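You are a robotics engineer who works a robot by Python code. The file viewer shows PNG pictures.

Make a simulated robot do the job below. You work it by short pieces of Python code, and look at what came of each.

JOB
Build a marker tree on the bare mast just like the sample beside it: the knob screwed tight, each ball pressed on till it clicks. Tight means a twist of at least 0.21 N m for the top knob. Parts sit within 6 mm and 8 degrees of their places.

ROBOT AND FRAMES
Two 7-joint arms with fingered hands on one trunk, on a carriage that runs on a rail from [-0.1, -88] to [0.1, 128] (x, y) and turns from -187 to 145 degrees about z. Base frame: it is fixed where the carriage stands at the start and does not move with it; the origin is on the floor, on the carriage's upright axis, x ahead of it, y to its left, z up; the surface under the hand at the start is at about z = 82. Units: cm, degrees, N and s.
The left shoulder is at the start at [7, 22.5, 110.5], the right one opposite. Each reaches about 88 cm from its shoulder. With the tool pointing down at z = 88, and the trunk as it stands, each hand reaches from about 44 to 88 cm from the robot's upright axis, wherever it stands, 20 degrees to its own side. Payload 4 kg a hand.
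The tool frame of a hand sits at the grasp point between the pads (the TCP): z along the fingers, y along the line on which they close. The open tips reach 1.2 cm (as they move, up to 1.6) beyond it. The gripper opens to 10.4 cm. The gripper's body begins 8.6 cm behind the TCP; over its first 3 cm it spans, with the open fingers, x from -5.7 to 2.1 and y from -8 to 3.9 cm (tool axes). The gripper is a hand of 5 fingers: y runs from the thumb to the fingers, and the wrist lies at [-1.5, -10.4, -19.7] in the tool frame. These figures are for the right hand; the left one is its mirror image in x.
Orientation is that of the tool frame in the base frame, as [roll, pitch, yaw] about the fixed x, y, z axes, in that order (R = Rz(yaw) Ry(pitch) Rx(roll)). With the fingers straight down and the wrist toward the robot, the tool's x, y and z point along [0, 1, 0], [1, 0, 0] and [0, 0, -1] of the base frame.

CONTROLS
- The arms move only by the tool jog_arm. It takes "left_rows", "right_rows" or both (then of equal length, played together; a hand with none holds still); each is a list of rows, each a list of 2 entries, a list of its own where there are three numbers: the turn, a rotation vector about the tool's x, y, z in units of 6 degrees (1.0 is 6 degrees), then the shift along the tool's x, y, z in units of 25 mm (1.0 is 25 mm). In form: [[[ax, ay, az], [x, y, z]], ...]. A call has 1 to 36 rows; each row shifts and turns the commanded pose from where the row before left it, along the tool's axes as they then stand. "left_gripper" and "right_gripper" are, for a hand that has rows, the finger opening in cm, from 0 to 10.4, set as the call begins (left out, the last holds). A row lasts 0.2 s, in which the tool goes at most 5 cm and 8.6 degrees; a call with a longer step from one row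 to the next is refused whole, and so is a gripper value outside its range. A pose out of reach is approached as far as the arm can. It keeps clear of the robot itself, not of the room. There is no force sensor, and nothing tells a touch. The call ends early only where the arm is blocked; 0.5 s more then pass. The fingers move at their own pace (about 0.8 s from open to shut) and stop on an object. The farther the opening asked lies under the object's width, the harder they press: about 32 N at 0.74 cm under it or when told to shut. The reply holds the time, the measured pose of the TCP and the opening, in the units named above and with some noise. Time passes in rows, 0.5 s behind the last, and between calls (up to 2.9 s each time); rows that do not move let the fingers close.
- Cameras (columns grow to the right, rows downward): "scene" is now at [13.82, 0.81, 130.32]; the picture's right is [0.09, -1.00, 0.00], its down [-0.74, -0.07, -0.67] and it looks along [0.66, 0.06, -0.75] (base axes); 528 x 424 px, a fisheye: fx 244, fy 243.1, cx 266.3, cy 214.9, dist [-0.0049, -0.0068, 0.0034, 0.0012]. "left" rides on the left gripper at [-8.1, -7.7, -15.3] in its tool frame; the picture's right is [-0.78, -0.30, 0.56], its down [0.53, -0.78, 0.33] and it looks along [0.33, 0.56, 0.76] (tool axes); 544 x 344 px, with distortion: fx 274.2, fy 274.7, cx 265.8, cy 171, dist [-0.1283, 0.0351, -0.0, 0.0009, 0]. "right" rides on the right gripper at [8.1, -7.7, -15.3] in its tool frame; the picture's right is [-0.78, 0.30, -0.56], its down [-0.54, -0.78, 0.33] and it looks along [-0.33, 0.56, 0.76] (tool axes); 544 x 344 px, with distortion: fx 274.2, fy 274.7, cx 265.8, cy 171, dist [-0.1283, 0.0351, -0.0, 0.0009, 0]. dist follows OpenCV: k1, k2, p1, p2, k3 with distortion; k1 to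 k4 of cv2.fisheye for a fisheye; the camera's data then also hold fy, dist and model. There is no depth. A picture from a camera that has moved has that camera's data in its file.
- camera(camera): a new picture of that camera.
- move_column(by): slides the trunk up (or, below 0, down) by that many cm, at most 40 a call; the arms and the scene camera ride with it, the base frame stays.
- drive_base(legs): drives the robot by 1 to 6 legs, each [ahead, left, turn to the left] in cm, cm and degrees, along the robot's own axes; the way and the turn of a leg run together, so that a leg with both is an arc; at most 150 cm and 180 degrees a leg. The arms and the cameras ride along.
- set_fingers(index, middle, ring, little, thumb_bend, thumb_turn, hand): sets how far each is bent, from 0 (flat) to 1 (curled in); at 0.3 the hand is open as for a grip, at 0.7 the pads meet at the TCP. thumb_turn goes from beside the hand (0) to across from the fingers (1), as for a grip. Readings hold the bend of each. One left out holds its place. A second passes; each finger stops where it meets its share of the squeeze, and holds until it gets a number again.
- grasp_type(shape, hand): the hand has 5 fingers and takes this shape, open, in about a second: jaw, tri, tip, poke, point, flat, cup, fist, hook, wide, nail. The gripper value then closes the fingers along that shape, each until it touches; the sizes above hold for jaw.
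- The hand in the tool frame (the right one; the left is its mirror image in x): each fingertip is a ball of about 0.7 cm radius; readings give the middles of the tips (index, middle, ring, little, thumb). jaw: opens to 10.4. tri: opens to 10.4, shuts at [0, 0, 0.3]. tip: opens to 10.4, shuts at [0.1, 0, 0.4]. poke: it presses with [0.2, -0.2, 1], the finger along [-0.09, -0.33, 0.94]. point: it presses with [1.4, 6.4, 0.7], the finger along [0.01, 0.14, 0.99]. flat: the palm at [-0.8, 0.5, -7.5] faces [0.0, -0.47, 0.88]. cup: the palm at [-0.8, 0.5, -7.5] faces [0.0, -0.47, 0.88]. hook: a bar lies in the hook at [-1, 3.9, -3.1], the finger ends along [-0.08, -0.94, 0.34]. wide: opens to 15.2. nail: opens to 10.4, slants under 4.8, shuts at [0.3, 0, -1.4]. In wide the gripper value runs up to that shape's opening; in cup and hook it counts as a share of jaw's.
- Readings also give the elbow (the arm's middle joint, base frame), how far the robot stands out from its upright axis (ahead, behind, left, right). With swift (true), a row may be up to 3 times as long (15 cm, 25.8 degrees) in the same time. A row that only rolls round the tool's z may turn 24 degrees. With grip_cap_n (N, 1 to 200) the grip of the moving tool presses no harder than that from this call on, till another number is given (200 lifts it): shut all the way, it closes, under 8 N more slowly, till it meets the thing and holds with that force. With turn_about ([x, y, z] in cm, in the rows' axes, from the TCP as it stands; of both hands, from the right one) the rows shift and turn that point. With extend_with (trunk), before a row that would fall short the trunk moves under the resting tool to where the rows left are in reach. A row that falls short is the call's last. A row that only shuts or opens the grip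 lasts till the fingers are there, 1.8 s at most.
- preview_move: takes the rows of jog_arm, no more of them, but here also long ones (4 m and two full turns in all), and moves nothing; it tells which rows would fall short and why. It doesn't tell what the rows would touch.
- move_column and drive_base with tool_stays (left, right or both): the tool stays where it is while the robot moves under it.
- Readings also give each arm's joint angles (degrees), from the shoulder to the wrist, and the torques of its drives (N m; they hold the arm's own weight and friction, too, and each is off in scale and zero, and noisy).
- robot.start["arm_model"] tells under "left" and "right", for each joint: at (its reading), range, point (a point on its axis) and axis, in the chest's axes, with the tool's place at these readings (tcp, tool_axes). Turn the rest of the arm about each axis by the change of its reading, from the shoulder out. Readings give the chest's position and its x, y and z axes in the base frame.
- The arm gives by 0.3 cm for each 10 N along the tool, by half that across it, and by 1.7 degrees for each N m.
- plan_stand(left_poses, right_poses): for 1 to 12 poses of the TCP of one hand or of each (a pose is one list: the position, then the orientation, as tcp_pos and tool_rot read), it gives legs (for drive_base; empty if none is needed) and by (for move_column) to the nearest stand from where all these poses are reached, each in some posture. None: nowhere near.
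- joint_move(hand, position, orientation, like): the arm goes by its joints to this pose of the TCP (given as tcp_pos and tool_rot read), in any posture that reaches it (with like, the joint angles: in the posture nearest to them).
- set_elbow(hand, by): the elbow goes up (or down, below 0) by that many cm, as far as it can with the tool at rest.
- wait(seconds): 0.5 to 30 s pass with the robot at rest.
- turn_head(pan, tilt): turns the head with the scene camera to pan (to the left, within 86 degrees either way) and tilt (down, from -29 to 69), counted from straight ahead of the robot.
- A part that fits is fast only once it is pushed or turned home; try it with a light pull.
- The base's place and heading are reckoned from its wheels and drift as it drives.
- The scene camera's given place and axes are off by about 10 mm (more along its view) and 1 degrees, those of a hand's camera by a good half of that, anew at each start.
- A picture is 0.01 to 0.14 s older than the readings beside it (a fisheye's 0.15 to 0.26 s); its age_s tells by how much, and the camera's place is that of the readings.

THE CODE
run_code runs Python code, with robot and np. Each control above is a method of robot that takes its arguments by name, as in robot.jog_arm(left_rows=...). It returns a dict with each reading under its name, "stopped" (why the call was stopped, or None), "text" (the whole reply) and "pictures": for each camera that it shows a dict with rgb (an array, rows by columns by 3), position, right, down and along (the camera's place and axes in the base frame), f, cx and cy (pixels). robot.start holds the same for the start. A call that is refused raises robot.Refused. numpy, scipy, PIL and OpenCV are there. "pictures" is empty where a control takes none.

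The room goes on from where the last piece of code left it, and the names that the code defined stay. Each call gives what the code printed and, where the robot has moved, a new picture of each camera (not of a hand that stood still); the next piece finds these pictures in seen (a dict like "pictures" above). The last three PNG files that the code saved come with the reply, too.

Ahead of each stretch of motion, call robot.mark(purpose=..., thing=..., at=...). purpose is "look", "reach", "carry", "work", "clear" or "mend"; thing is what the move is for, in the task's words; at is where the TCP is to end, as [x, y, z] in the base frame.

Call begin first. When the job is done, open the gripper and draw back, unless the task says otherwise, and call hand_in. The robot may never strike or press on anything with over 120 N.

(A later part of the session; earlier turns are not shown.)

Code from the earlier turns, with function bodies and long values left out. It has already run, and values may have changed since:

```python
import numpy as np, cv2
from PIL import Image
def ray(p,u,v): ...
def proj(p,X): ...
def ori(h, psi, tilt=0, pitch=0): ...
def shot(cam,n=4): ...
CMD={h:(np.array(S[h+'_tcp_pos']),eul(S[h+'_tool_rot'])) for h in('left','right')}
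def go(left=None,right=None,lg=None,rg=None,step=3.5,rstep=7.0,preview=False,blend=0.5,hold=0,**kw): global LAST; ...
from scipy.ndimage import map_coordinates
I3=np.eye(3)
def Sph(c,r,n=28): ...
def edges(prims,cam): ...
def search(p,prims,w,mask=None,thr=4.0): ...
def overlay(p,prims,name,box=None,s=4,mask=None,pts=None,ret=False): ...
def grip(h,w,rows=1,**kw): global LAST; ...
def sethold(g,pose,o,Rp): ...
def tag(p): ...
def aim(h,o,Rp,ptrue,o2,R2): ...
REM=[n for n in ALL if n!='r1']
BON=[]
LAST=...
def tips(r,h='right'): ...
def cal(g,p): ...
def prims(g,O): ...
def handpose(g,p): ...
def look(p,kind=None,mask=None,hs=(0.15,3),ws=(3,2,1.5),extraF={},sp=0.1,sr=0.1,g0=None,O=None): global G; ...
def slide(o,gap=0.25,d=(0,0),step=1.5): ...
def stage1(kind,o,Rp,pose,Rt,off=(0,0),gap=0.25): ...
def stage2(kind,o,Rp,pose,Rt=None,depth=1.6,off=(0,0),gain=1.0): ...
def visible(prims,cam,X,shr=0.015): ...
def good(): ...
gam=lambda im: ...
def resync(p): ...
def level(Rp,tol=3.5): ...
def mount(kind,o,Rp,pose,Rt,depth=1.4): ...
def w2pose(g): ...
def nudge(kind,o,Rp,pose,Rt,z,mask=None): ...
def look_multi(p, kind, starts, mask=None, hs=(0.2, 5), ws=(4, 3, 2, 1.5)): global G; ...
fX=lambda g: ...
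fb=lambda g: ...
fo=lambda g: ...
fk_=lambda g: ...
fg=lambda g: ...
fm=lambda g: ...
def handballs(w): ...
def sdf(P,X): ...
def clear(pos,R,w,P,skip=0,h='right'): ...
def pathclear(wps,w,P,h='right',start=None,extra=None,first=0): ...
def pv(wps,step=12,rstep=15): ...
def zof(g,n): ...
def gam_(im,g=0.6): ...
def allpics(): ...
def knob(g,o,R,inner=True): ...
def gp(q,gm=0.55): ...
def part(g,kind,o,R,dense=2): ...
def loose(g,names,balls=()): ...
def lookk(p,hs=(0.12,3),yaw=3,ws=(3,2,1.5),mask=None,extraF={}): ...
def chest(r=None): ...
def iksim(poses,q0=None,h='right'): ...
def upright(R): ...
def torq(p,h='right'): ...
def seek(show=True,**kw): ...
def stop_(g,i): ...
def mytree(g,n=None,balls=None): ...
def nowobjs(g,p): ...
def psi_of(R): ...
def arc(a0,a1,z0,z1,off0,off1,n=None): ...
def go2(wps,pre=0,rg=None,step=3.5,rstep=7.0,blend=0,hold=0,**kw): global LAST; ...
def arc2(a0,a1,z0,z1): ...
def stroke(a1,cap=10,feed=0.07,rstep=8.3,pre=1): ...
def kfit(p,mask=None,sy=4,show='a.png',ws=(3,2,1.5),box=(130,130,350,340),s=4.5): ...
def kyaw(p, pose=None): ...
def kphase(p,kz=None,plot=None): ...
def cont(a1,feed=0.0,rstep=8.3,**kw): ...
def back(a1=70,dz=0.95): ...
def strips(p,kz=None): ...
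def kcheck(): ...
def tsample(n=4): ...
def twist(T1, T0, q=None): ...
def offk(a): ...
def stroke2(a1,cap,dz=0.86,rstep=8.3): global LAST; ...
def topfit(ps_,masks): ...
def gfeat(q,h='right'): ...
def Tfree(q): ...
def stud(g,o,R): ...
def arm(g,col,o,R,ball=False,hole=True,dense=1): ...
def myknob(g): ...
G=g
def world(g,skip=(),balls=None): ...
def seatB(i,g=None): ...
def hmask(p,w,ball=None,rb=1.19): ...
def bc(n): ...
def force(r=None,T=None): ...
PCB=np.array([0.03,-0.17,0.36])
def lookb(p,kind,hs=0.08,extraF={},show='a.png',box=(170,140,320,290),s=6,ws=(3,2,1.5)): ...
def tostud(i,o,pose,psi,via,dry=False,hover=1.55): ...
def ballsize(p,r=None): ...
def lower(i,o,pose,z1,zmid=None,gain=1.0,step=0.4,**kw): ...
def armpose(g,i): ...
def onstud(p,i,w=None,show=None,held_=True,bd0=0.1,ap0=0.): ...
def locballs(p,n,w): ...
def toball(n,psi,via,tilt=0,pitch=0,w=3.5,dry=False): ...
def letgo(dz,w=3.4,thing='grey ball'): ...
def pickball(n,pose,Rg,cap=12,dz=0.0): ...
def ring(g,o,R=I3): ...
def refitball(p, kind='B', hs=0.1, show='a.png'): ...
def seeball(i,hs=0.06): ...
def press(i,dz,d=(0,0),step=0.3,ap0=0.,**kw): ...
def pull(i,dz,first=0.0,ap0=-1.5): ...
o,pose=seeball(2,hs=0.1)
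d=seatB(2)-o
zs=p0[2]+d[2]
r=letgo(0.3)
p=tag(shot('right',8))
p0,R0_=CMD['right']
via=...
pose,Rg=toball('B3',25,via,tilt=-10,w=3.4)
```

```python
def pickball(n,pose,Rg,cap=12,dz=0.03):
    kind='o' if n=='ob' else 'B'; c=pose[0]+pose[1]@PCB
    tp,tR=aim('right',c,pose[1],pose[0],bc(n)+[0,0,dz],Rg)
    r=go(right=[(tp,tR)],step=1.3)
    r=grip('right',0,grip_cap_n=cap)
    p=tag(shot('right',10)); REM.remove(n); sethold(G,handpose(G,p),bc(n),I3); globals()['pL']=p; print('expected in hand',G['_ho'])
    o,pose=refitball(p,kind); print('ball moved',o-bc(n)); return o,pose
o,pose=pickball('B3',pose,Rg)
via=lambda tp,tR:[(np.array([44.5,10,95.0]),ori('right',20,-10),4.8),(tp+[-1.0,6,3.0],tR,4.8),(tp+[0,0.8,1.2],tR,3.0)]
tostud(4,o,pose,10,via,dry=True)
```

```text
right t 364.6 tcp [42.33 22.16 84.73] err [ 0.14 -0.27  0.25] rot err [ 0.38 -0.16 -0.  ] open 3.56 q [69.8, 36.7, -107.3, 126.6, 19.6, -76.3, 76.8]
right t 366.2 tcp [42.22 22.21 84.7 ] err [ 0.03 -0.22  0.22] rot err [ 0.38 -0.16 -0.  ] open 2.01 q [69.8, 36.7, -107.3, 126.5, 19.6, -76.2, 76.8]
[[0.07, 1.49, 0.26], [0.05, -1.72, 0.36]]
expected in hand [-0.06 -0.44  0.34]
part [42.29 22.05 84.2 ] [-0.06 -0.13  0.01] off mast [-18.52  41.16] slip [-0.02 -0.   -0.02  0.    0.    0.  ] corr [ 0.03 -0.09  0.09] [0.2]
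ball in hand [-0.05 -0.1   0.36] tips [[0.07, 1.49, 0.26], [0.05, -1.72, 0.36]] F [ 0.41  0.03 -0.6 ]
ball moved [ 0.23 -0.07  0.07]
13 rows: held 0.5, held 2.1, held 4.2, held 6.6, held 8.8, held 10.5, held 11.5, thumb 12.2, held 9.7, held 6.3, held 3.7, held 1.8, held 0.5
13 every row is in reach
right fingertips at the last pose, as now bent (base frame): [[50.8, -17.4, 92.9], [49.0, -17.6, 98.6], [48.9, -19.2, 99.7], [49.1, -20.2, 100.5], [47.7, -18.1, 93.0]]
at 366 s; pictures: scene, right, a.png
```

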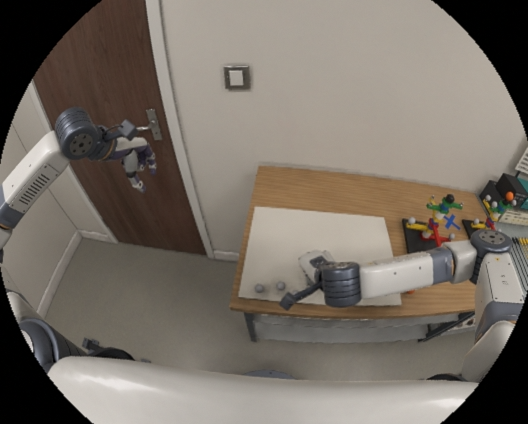

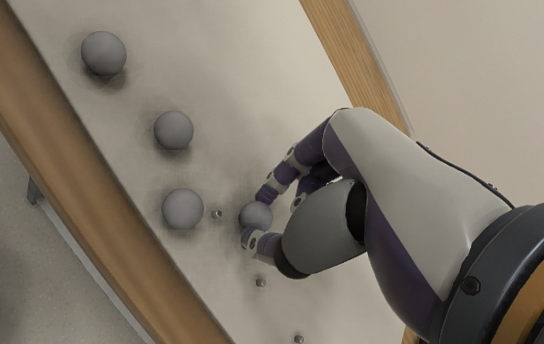

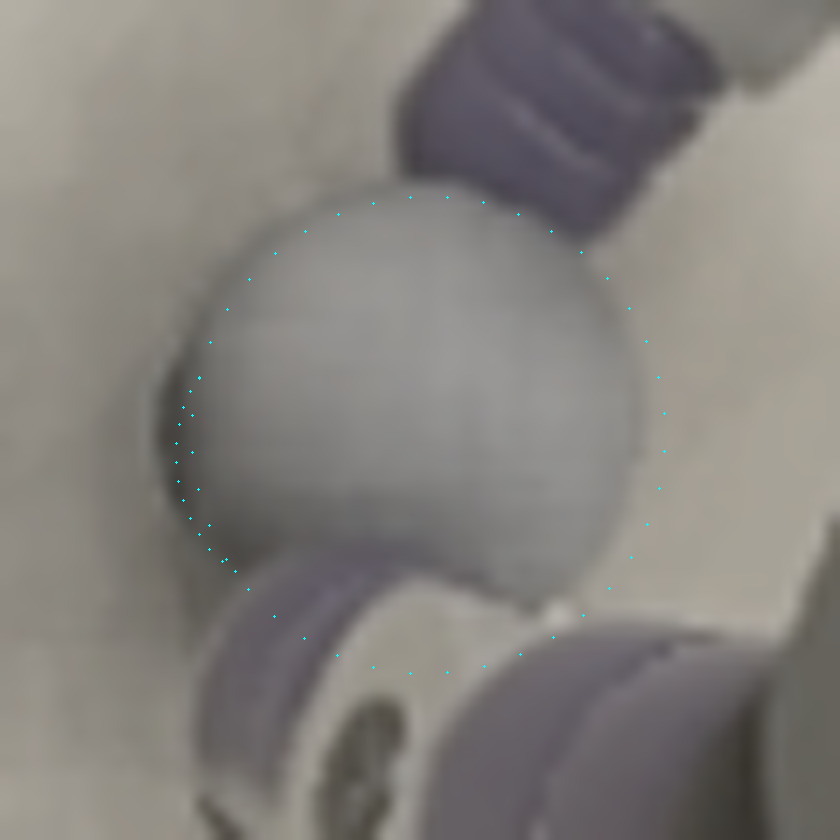

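```python
p=pL; pc=cal(G,p); m=hmask(p,LAST['right_opening'],G['_ho'],1.19); P=[Sph(o,1.19,60)]
s=search(pc,P,4,m); print(len(s['idx']),s['w'].round(2))
uv=proj(pc,o)[0]; x0,y0=int(uv[0]-30),int(uv[1]-30); im=np.where(m[...,None],p['rgb']//2,p['rgb'])[y0:y0+60,x0:x0+60]; im=cv2.resize(gam_(im,0.7),None,fx=14,fy=14,interpolation=cv2.INTER_CUBIC).copy()
for q in s['q']: cv2.circle(im,(int((q[0]-x0+.5)*14),int((q[1]-y0+.5)*14)),2,(255,0,0),-1)
Image.fromarray(im).save('a.png')
```

```text
46 [0.78 0.74 0.76 0.69 1.   1.   1.   1.   1.   1.   1.   0.85 0.78 0.77 0.7  0.71 0.78 0.77 0.75 0.69 0.72 0.78 0.83 0.86 1.   1.   1.   1.   0.89 0.62 0.65
 1.   1.   1.   0.91 0.94 0.94 0.87 0.83 0.78 0.83 0.83 0.78 0.75 0.71 0.74]
at 366 s; pictures: a.png
```

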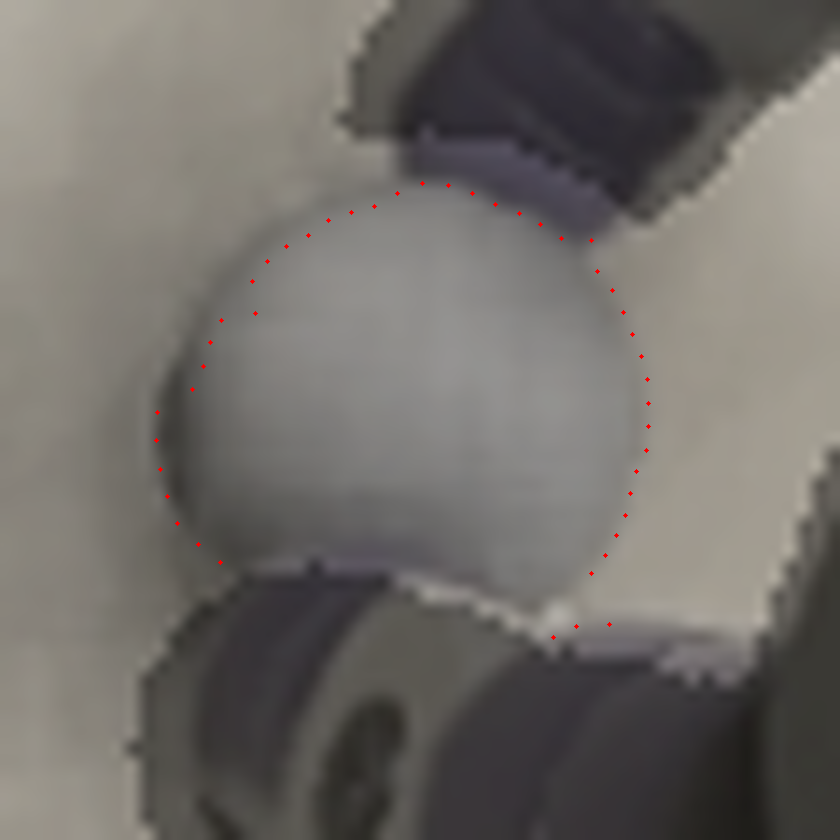

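```python
def circfit(p,kind='B',rad=3.5):
    # image shift of the held ball by a grid search; the ball keeps its depth along the view
    rb=G['br'] if kind=='B' else G['orr']; pc=cal(G,p); pose=handpose(G,p); o=pose[0]+pose[1]@G['_ho']
    X,T=edges([Sph(o,rb,90)],pc['position']); uv=proj(pc,X); c=proj(pc,o)[0]; n=uv-c; n/=np.linalg.norm(n,axis=1)[:,None]
    m=hmask(p,LAST['right_opening'],G['_ho'],rb); m=cv2.dilate(m.astype(np.uint8),np.ones((3,3),np.uint8))>0; ok=~m[uv[:,1].round().astype(int),uv[:,0].round().astype(int)]
    dn=proj(pc,o-[0,0,1])[0]-c; ok&=n@dn/np.linalg.norm(dn)<0.85; uv,n=uv[ok],n[ok]; img=p['rgb'].astype(np.float32); best=(-1,0)
    for st,rg in((0.5,rad),(0.1,0.5)):
        b0=np.array(best[1])+np.zeros(2); D=np.array([[a,b] for a in np.arange(-rg,rg+.01,st) for b in np.arange(-rg,rg+.01,st)])+b0
        def S(s): q=uv[None]+D[:,None]+s*n[None]; return np.stack([map_coordinates(img[...,k],[q[...,1],q[...,0]],order=1) for k in range(3)],-1)
        d=S(0.7)-S(-0.7); ch=d-d.mean(-1,keepdims=True); sc_=np.sqrt(np.sqrt((d**2).sum(-1)+8*(ch**2).sum(-1))).mean(1); best=(sc_.max(),D[sc_.argmax()])
    o0,dd=ray(pc,*(c+best[1])); o2=o0+dd*np.linalg.norm(o-o0); G['_ho']=pose[1].T@(o2-pose[0]); print('shift px',best[1].round(1),'in hand',G['_ho']); return o2,pose
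def showball(p,o,kind='B',name='a.png',wide=False):
    pc=cal(G,p); uv=proj(pc,o)[0]
    if wide: overlay(gp(pc,0.75),prims(G,nowobjs(G,p))+part(G,kind,o,I3)+(ring(G,o) if kind=='B' else []),name,(uv[0]-70,uv[1]-60,uv[0]+50,uv[1]+55),7.5)
    else: overlay(gp(pc,0.65),part(G,kind,o,I3)+(ring(G,o) if kind=='B' else []),name,(uv[0]-30,uv[1]-30,uv[0]+30,uv[1]+30),14)
def keepheight(pose,pc,z):
    # slide the ball along its view ray to the height z
    o=pose[0]+pose[1]@G['_ho']; d=o-pc['position']; o=pc['position']+d*(z-pc['position'][2])/d[2]; G['_ho']=pose[1].T@(o-pose[0]); return o
o,pose=circfit(pL); o=keepheight(pose,cal(G,pL),bc('B3')[2]+0.02); print(G['_ho'],o-bc('B3')); showball(pL,o)
```

```text
shift px [-1.6 -1.2] in hand [ 0.07 -0.06  0.4 ]
[ 0.08 -0.07  0.39] [0.2  0.06 0.02]
at 366 s; pictures: a.png
```

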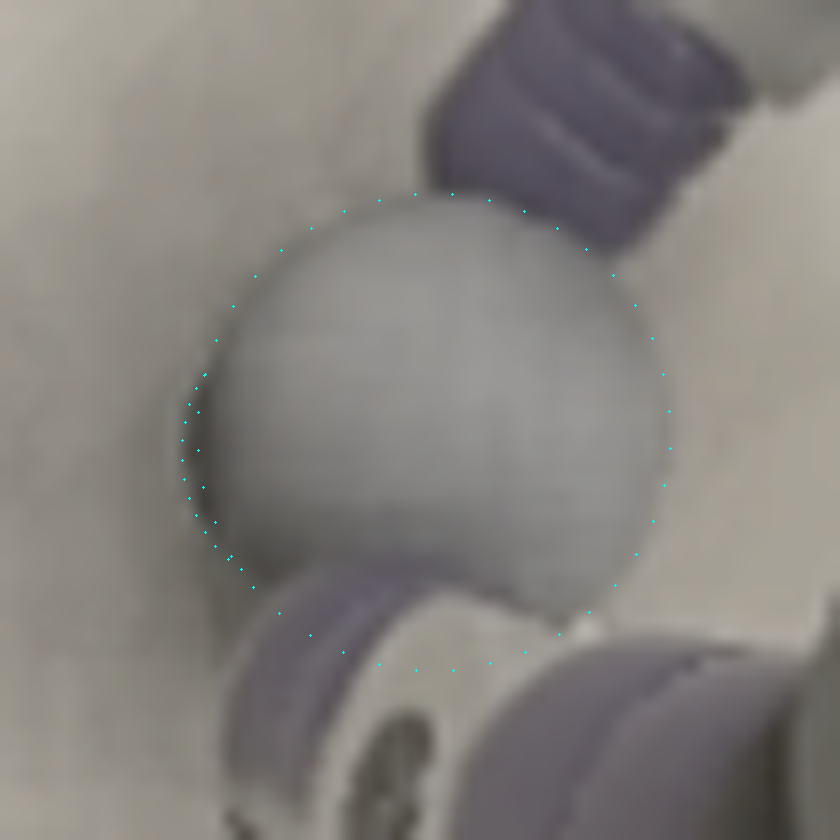

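```python
def seeball(i,hs=None):
    p=tag(shot('right',12)); kind='o' if i=='o' else 'B'; F={}
    if i!='o': F={'ya%d'%i:(G['ya%d'%i],0.25),'ap%d'%i:(0,0.4),'ax%d'%i:(G['ax%d'%i],0.025),'ay%d'%i:(G['ay%d'%i],0.025)}
    o,pose=lookb(p,kind,hs=0.01,extraF=F,show=None,ws=(4,3,2,1.5)); o,pose=circfit(p,kind,2.0); showball(p,o,kind,wide=True)
    print('off seat',o-seatB(i),'hand-cmd',pose[0]-CMD['right'][0],{k:round(G[k],2) for k in F}); globals()['pL']=p; return o,pose
def pickball(n,pose,Rg,cap=12,dz=0.03):
    kind='o' if n=='ob' else 'B'; c=pose[0]+pose[1]@(PCB+[0,0.07,0])
    tp,tR=aim('right',c,pose[1],pose[0],bc(n)+[0,0,dz],Rg)
    r=go(right=[(tp,tR)],step=1.3)
    r=grip('right',0,grip_cap_n=cap)
    p=tag(shot('right',10)); REM.remove(n); globals()['pL']=p; t=np.array(tips(r)).mean(0)
    look(p,None,hmask(p,2.0)|(cv2.circle(np.zeros((344,544),np.uint8),(255,215),26,1,-1)>0),sp=0.07,sr=0.08)
    sethold(G,handpose(G,p),bc(n),I3); print('expected in hand',G['_ho']); G['_ho'][1]=t[1]+0.03
    o,pose=circfit(p,kind,4.0); o=keepheight(pose,cal(G,p),bc(n)[2]+0.02); print('in hand',G['_ho'],'tips',t,'ball moved',o-bc(n)); showball(p,o,kind); return o,pose
o,pose=tostud(4,o,pose,10,via)
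```

```text
right t 369.3 tcp [ 49.27 -18.07  95.56] err [-0.04 -0.41  0.12] rot err [ 0.24  0.23 -0.09] open 2.03 q [84.4, 90.2, -97.6, 109.8, 65.3, -43.9, 17.2]
part [ 49.36 -18.02  95.09] [ -0.13   0.44 -15.14] off mast [-11.45   1.08] slip [-0.    0.01 -0.01  0.    0.    0.  ] corr [ 0.11 -0.17  0.1 ] [0.37]
ball in hand [ 0.09 -0.07  0.39] tips [[0.07, 1.49, 0.26], [0.1, -1.72, 0.34]] F [-0.1   0.08 -0.29]
shift px [-0.4 -0.2] in hand [ 0.12 -0.07  0.41]
off seat [-0.04 -0.09  1.48] hand-cmd [ 0.12 -0.37  0.05] {'ya4': -0.01, 'ap4': -0.19, 'ax4': 0.03, 'ay4': -0.03}
at 369 s; pictures: scene, right, a.png
```

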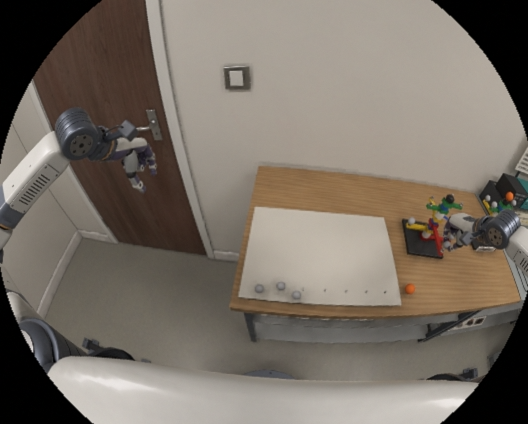

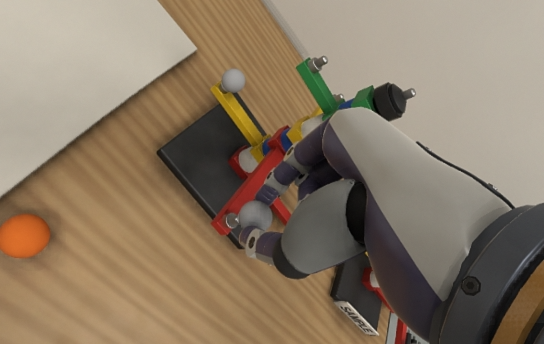

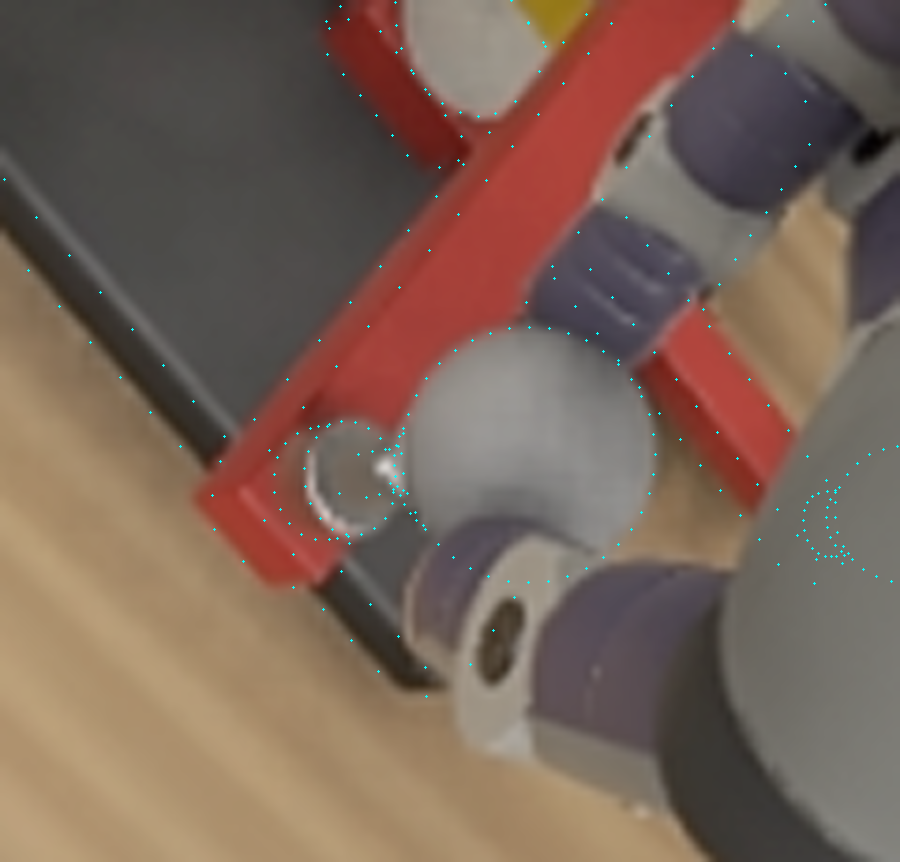

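```python
o,pose=lower(4,o,pose,0.45,zmid=1.2)
```

```text
right t 370.4 tcp [ 49.35 -17.7   94.46] err [ 0.   -0.13  0.04] rot err [ 0.24  0.23 -0.09] open 2.03 q [83.3, 89.6, -98.3, 109.5, 63.6, -42.5, 18.8]
part [ 49.42 -17.78  94.07] [ -0.19   0.36 -15.12] off mast [-11.39   1.32] slip [-0.  0. -0.  0.  0.  0.] corr [ 0.07 -0.11  0.1 ] [0.33]
ball in hand [ 0.12 -0.07  0.41] tips [[0.07, 1.49, 0.26], [0.1, -1.72, 0.34]] F [ 1.8  -0.34 -1.98]
shift px [-0. -0.] in hand [ 0.12 -0.07  0.41]
off seat [0.01 0.15 0.45] hand-cmd [ 0.14 -0.24  0.08] {'ya4': 0.1, 'ap4': -0.3, 'ax4': 0.04, 'ay4': -0.03}
at 370 s; pictures: scene, right, a.png
```

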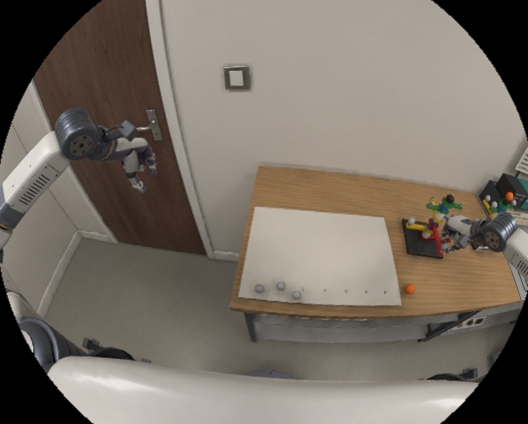

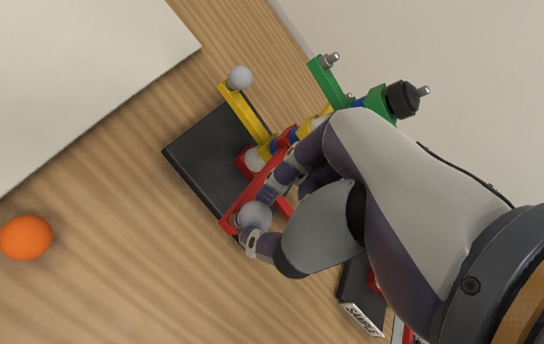

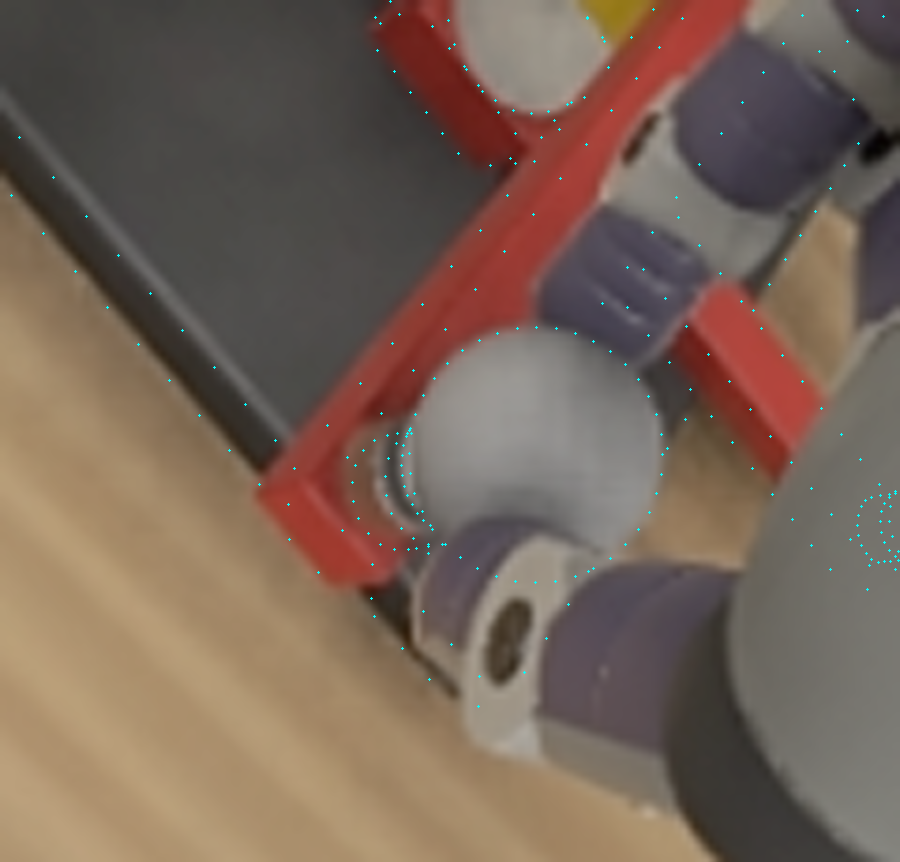

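```python
def home(i,o,over,gain=0.5,ap0=2.5):
    p0,R0_=CMD['right']; d=seatB(i)-o; globals()['zs']=p0[2]+d[2]
    robot.mark(purpose='work',thing='orange ball' if i=='o' else 'grey ball',at=(p0+d).tolist())
    r=go(right=[(p0+np.r_[d[:2]*gain,-0.15],R0_,0.3),(p0+np.r_[d[:2]*gain,d[2]-over],R0_,0.4)],blend=0)
    p=tag(shot('right',12)); globals()['pL']=p; bd,ap=onstud(p,i,bd0=0.05,ap0=ap0,show='a.png'); print('F',force(),tips(r)); return bd,ap,force()
G['ap4']=0.; G['ya4']=-0.1
bd,ap,Fv=home(4,o,1.25)
```

```text
right t 371.8 tcp [ 49.31 -17.68  93.44] err [-0.03 -0.05  0.79] rot err [ 0.21 -0.17 -0.12] open 2.04 q [81.8, 89.1, -99.0, 109.0, 61.8, -40.4, 20.3]
ball above its seat 0.04 (+-0.03) arm pitch 2.6 yaw -0.5 [0.29]
F [  3.63   0.03 -10.21] [[0.12, 1.34, 0.3], [0.1, -1.72, 0.34]]
at 372 s; pictures: scene, right, a.png
```

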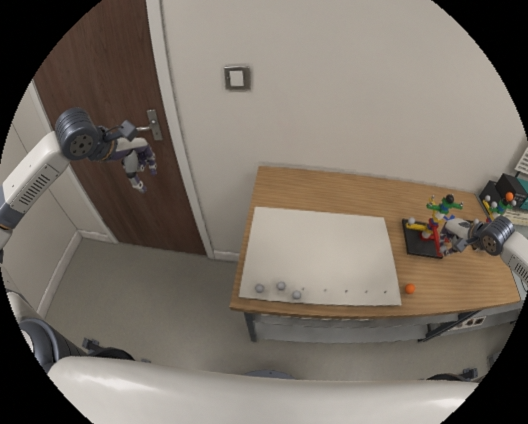

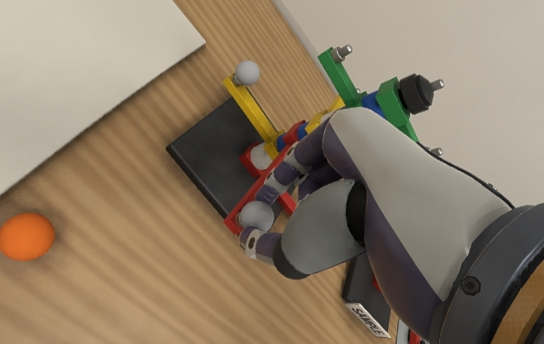

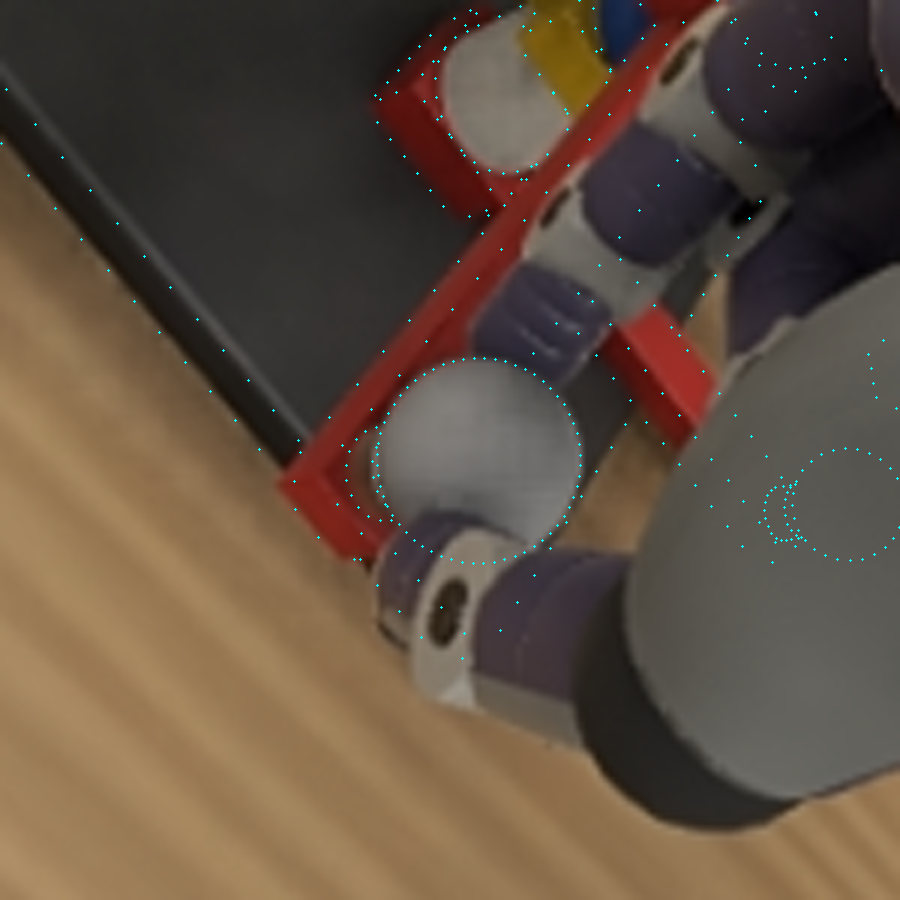

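```python
bd,ap,Fv=pull(4,zs+0.42-CMD['right'][0][2],ap0=-0.8)
```

```text
right t 373.2 tcp [ 49.36 -17.8   94.47] err [ 0.02 -0.17  0.15] rot err [0.24 0.24 0.01] open 2.0 q [82.6, 89.7, -97.6, 109.4, 63.7, -42.4, 18.6]
ball above its seat 0.06 (+-0.03) arm pitch -1.3 yaw 0.0 [0.28]
F [-1.64  0.13  1.67] tips [[0.1, 1.45, 0.31], [0.07, -1.55, 0.27]]
at 373 s; pictures: scene, right, a.png
```

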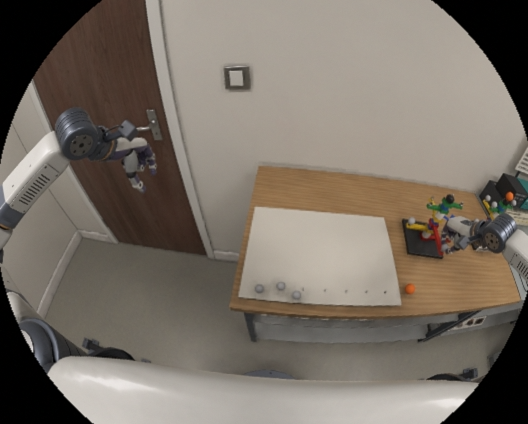

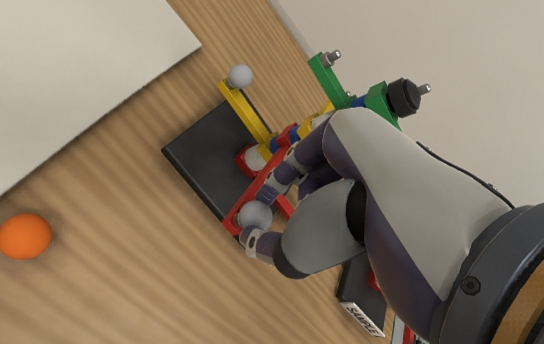

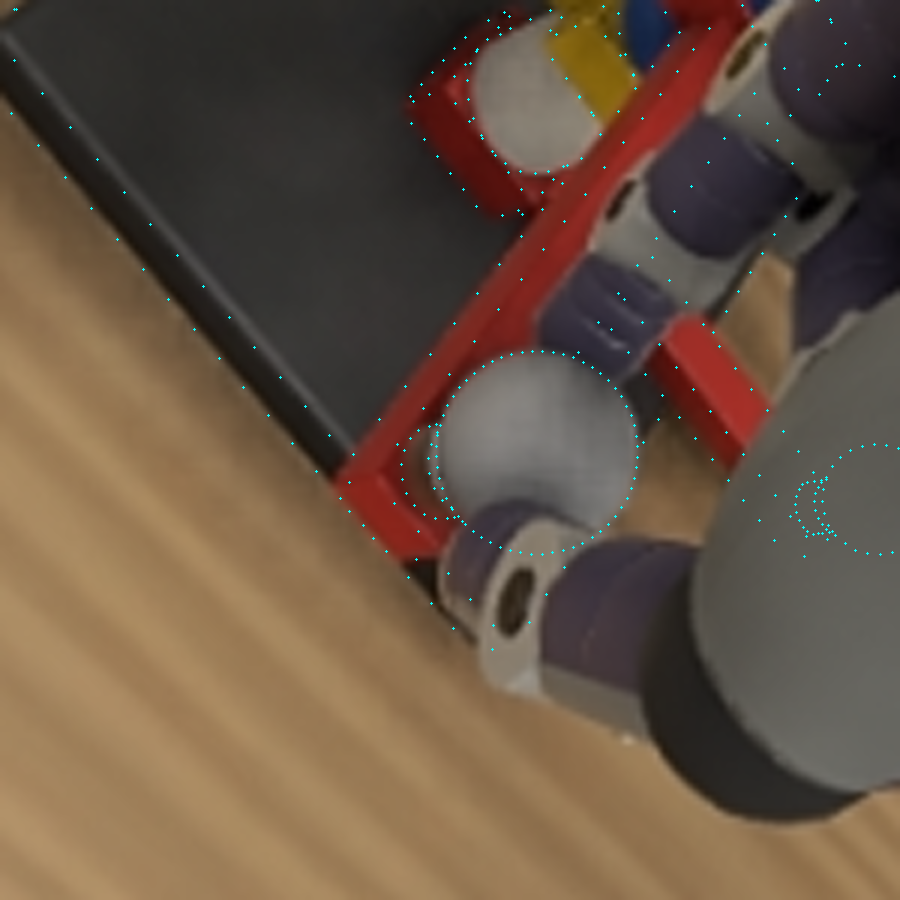

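```python
r=letgo(0.42); BON.append(4); G['ap4']=0.
p=tag(shot('right',8)); onstud(p,4,show='b.png',held_=False); pR4=p
P=world(G)
for a in(-60,-50,30,45,60):
    R=ori('right',a,-10); print(a,[clear(seatB(6)-R@PCB+[0,0,dz],R,3.4,P,skip=1.0) for dz in(-0.6,2)])
p0,R0_=CMD['right']
via=[(p0+[0,0.3,2.4],R0_,2.2),(np.array([46.5,-8,97.0]),ori('right',12,-10),4.5),(np.array([40.0,18,94.5]),ori('right',16,-10),4.8)]
toball('B4',18,via,tilt=-10,w=3.4,dry=True)
```

```text
right t 374.3 tcp [ 49.37 -17.86  93.97] err [ 0.03 -0.23  0.07] rot err [ 0.26  0.14 -0.07] open 3.56 q [82.1, 89.4, -97.9, 109.3, 63.0, -41.8, 19.3]
ball above its seat 0.05 (+-0.03) arm pitch 0.3 yaw -0.1 [0.27]
-60 [{'thumb': 2.27, 'camera': 2.36, 'index': 2.38}, {'camera': 2.36, 'thumb': 3.9, 'index': 3.96}]
-50 [{'thumb': 2.27, 'index': 2.38, 'middle': 3.16}, {'thumb': 3.9, 'index': 3.96, 'camera': 4.51}]
30 [{'thumb': 1.26, 'index': 2.38, 'wrist': 2.57}, {'thumb': 2.05, 'index': 3.96, 'wrist': 4.87}]
45 [{'thumb': 1.87, 'index': 2.38, 'middle': 3.16}, {'thumb': 2.82, 'index': 3.96, 'palm1': 5.14}]
60 [{'thumb': 2.27, 'index': 2.38, 'middle': 3.16}, {'thumb': 3.69, 'index': 3.96, 'palm1': 5.28}]
14 rows: thumb 0.7, index 1.4, index 3.4, index 6.9, little 10.7, thumb 11.6, index 11.6, index 11.2, index 10.7, index 9.9, index 7.1, index 4.8, thumb 2.9, thumb 1.4
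14 every row is in reach
right fingertips at the last pose, as now bent (base frame): [[40.3, 26.4, 84.2], [37.7, 25.6, 89.7], [37.8, 24.1, 91.0], [38.0, 23.1, 91.7], [35.7, 24.9, 84.3]]
at 374 s; pictures: scene, right, b.png
```

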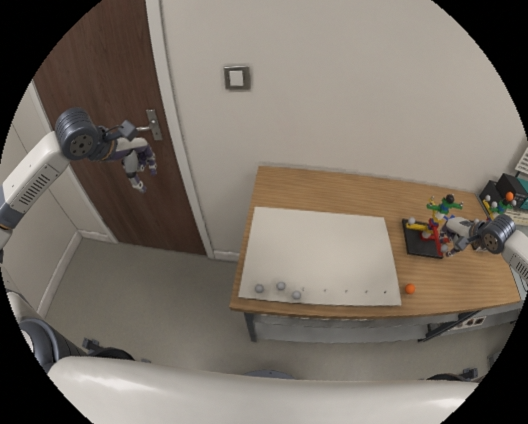

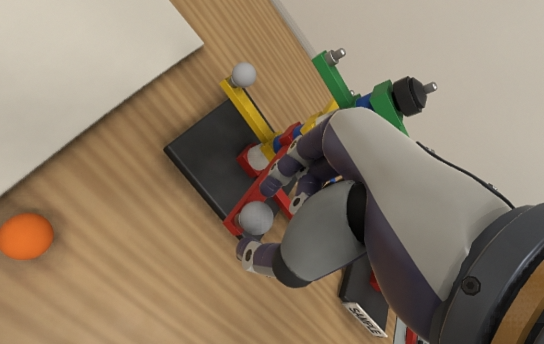

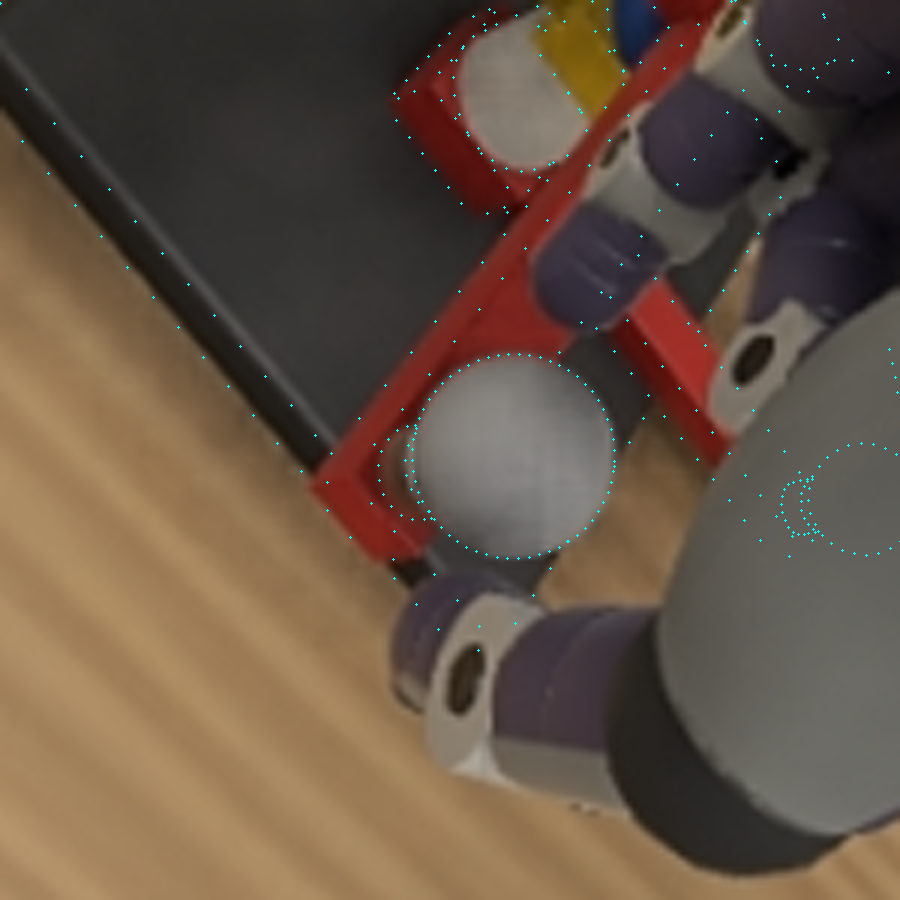

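```python
pose,Rg=toball('B4',18,via,tilt=-10,w=3.4)
```

```text
right t 377.7 tcp [38.08 25.64 86.97] err [ 0.04 -0.24  0.19] rot err [ 0.03 -0.09  0.22] open 3.61 q [72.2, 25.9, -109.1, 130.9, 23.1, -92.2, 90.7]
corr [ 0.29 -0.07 -0.06] [0.18]
B4 moved [0.11 0.01 0.  ]
at 378 s; pictures: scene, right, a.png
```

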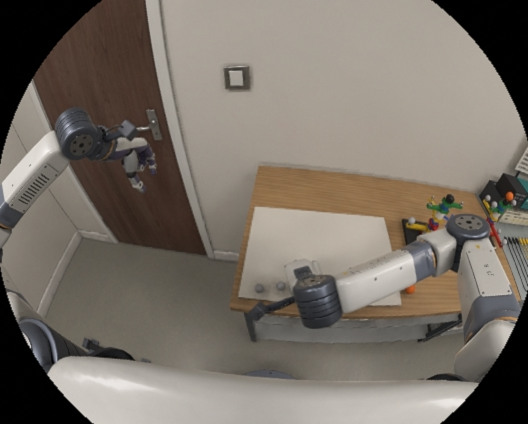

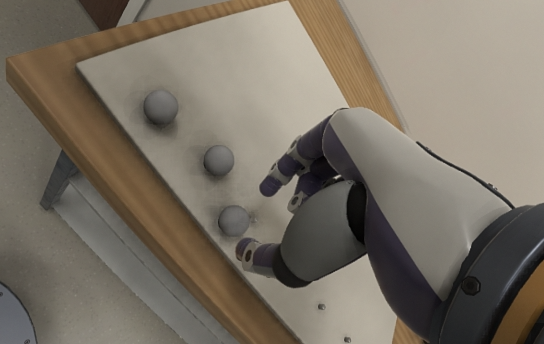

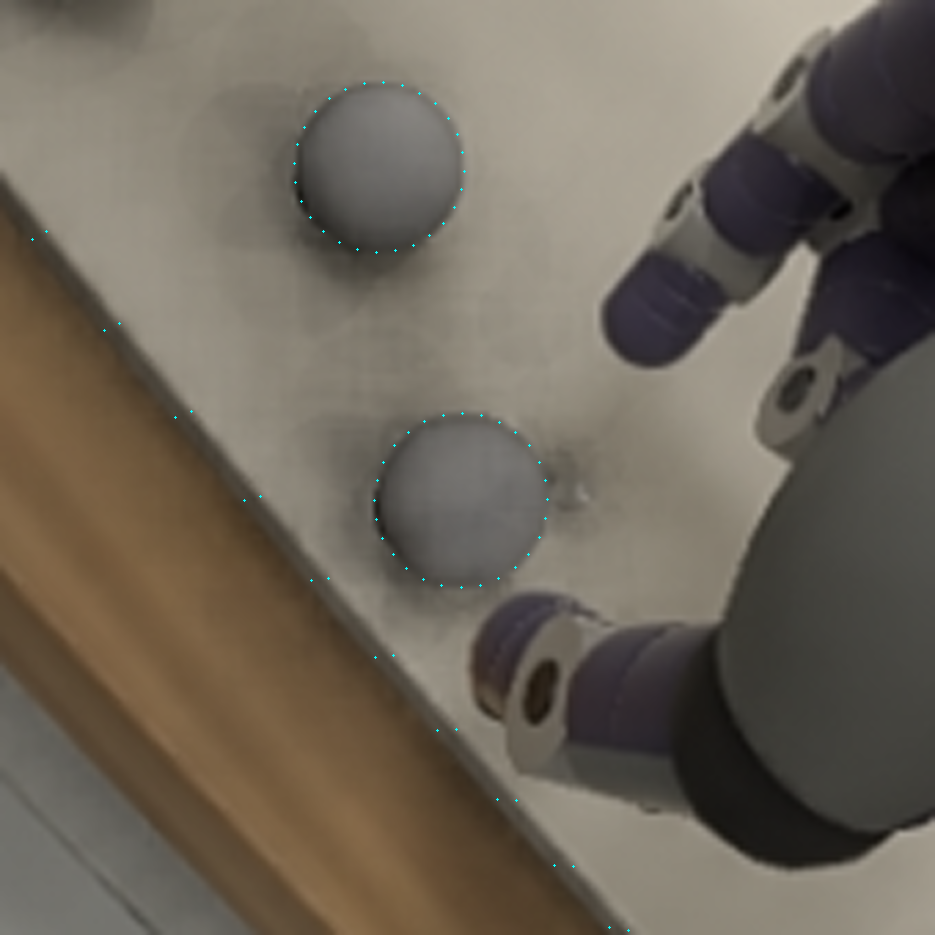

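```python
o,pose=pickball('B4',pose,Rg)
via=lambda tp,tR:[(np.array([46,16,95.0]),ori('right',8,-10),4.8),(np.array([62,-1,101.0]),ori('right',-25,-10),4.8),(tp+[0.2,6,3.0],tR,4.5),(tp+[0,0.8,1.2],tR,3.0)]
tostud(6,o,pose,-45,via,dry=True)
```

```text
right t 378.7 tcp [37.8  25.97 84.54] err [-0.15 -0.12  0.08] rot err [-0.01  0.26 -0.27] open 3.61 q [69.5, 25.2, -110.4, 128.1, 20.6, -90.8, 91.2]
right t 380.4 tcp [37.93 25.93 84.64] err [-0.02 -0.16  0.18] rot err [ 0.15  0.11 -0.13] open 1.56 q [69.6, 25.2, -110.4, 128.2, 20.6, -90.9, 91.2]
[[0.09, 1.41, 0.36], [-0.02, -1.72, 0.3]]
corr [ 0.15 -0.01 -0.12] [0.26]
expected in hand [ 0.01 -0.09  0.47]
shift px [0.3 0.5] in hand [-0.02 -0.15  0.46]
in hand [-0.02 -0.15  0.45] tips [ 0.03 -0.16  0.33] ball moved [-0.05 -0.04  0.02]
17 rows: held 0.3, held 1.9, held 4.0, held 6.4, held 8.7, held 10.6, held 11.9, held 13.0, little 13.3, little 10.5, little 8.3, held 5.9, held 5.0, thumb 4.9, held 3.6, held 1.7, held 0.5
17 every row is in reach
right fingertips at the last pose, as now bent (base frame): [[70.3, -21.0, 95.7], [69.1, -19.8, 101.6], [67.8, -20.6, 102.6], [67.0, -21.2, 103.3], [68.0, -18.9, 95.8]]
at 380 s; pictures: scene, right, a.png
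```

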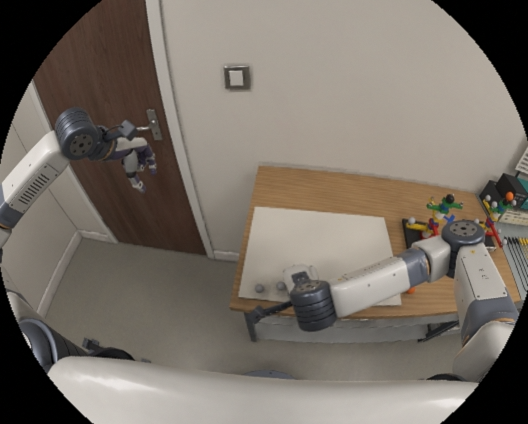

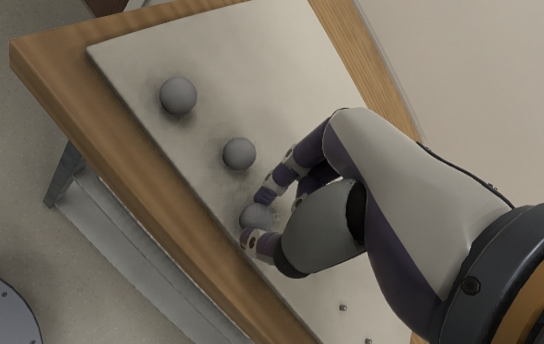

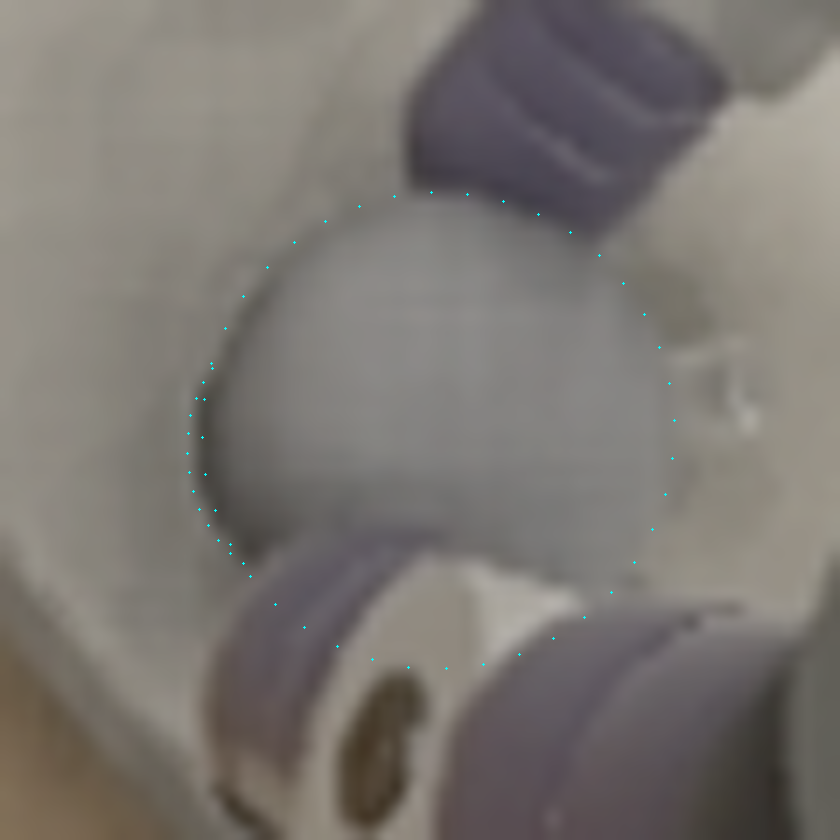

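```python
o,pose=tostud(6,o,pose,-45,via)
```

```text
right t 384.4 tcp [ 69.19 -19.99  98.16] err [-0.02 -0.08 -0.07] rot err [ 0.23 -0.01  0.16] open 1.53 q [86.3, 46.9, -92.0, 58.9, 53.6, -73.4, 60.6]
part [ 69.13 -20.02  97.91] [  0.02   0.07 -62.6 ] off mast [ 8.32 -0.92] slip [-0.    0.01 -0.    0.    0.    0.  ] corr [-0.09  0.06  0.07] [0.37]
ball in hand [-0.01 -0.16  0.46] tips [[0.09, 1.41, 0.36], [0.03, -1.69, 0.27]] F [ 0.22 -0.31  0.57]
shift px [-0.8 -0.2] in hand [ 0.04 -0.16  0.48]
off seat [-0.14  0.02  1.57] hand-cmd [ 0.09 -0.16  0.12] {'ya6': -0.05, 'ap6': 0.4, 'ax6': 0.02, 'ay6': 0.01}
at 384 s; pictures: scene, right, a.png
```

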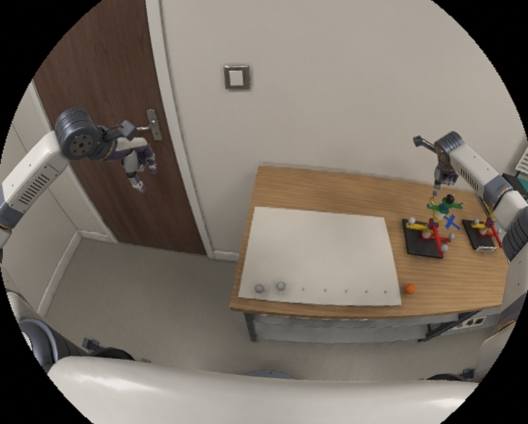

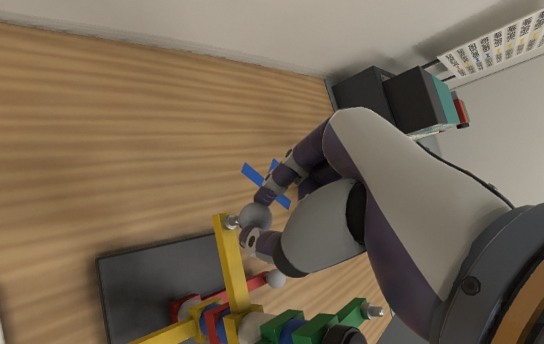

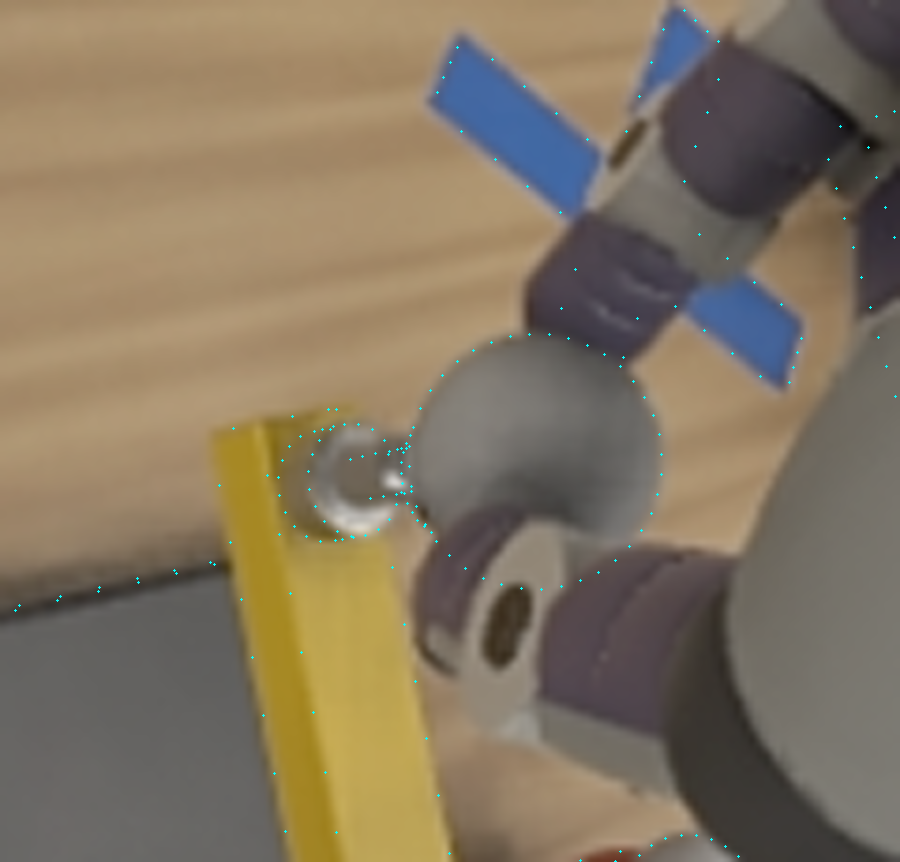

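```python
o,pose=lower(6,o,pose,0.45,zmid=1.2,gain=0.9)
```

```text
right t 385.6 tcp [ 69.41 -20.16  97.2 ] err [ 0.08 -0.23  0.09] rot err [0.16 0.2  0.04] open 1.53 q [87.2, 46.4, -95.3, 58.1, 55.2, -71.6, 61.6]
part [ 69.29 -20.04  96.8 ] [  0.03   0.02 -62.6 ] off mast [ 8.49 -0.93] slip [-0.  0. -0.  0.  0.  0.] corr [0.02 0.2  0.12] [0.35]
ball in hand [ 0.04 -0.16  0.48] tips [[0.09, 1.41, 0.36], [0.03, -1.69, 0.27]] F [0.11 0.06 0.74]
shift px [-0.   0.1] in hand [ 0.04 -0.17  0.49]
off seat [-0.   0.   0.4] hand-cmd [ 0.11 -0.2   0.17] {'ya6': -0.19, 'ap6': -0.23, 'ax6': 0.04, 'ay6': -0.0}
at 386 s; pictures: scene, right, a.png
```

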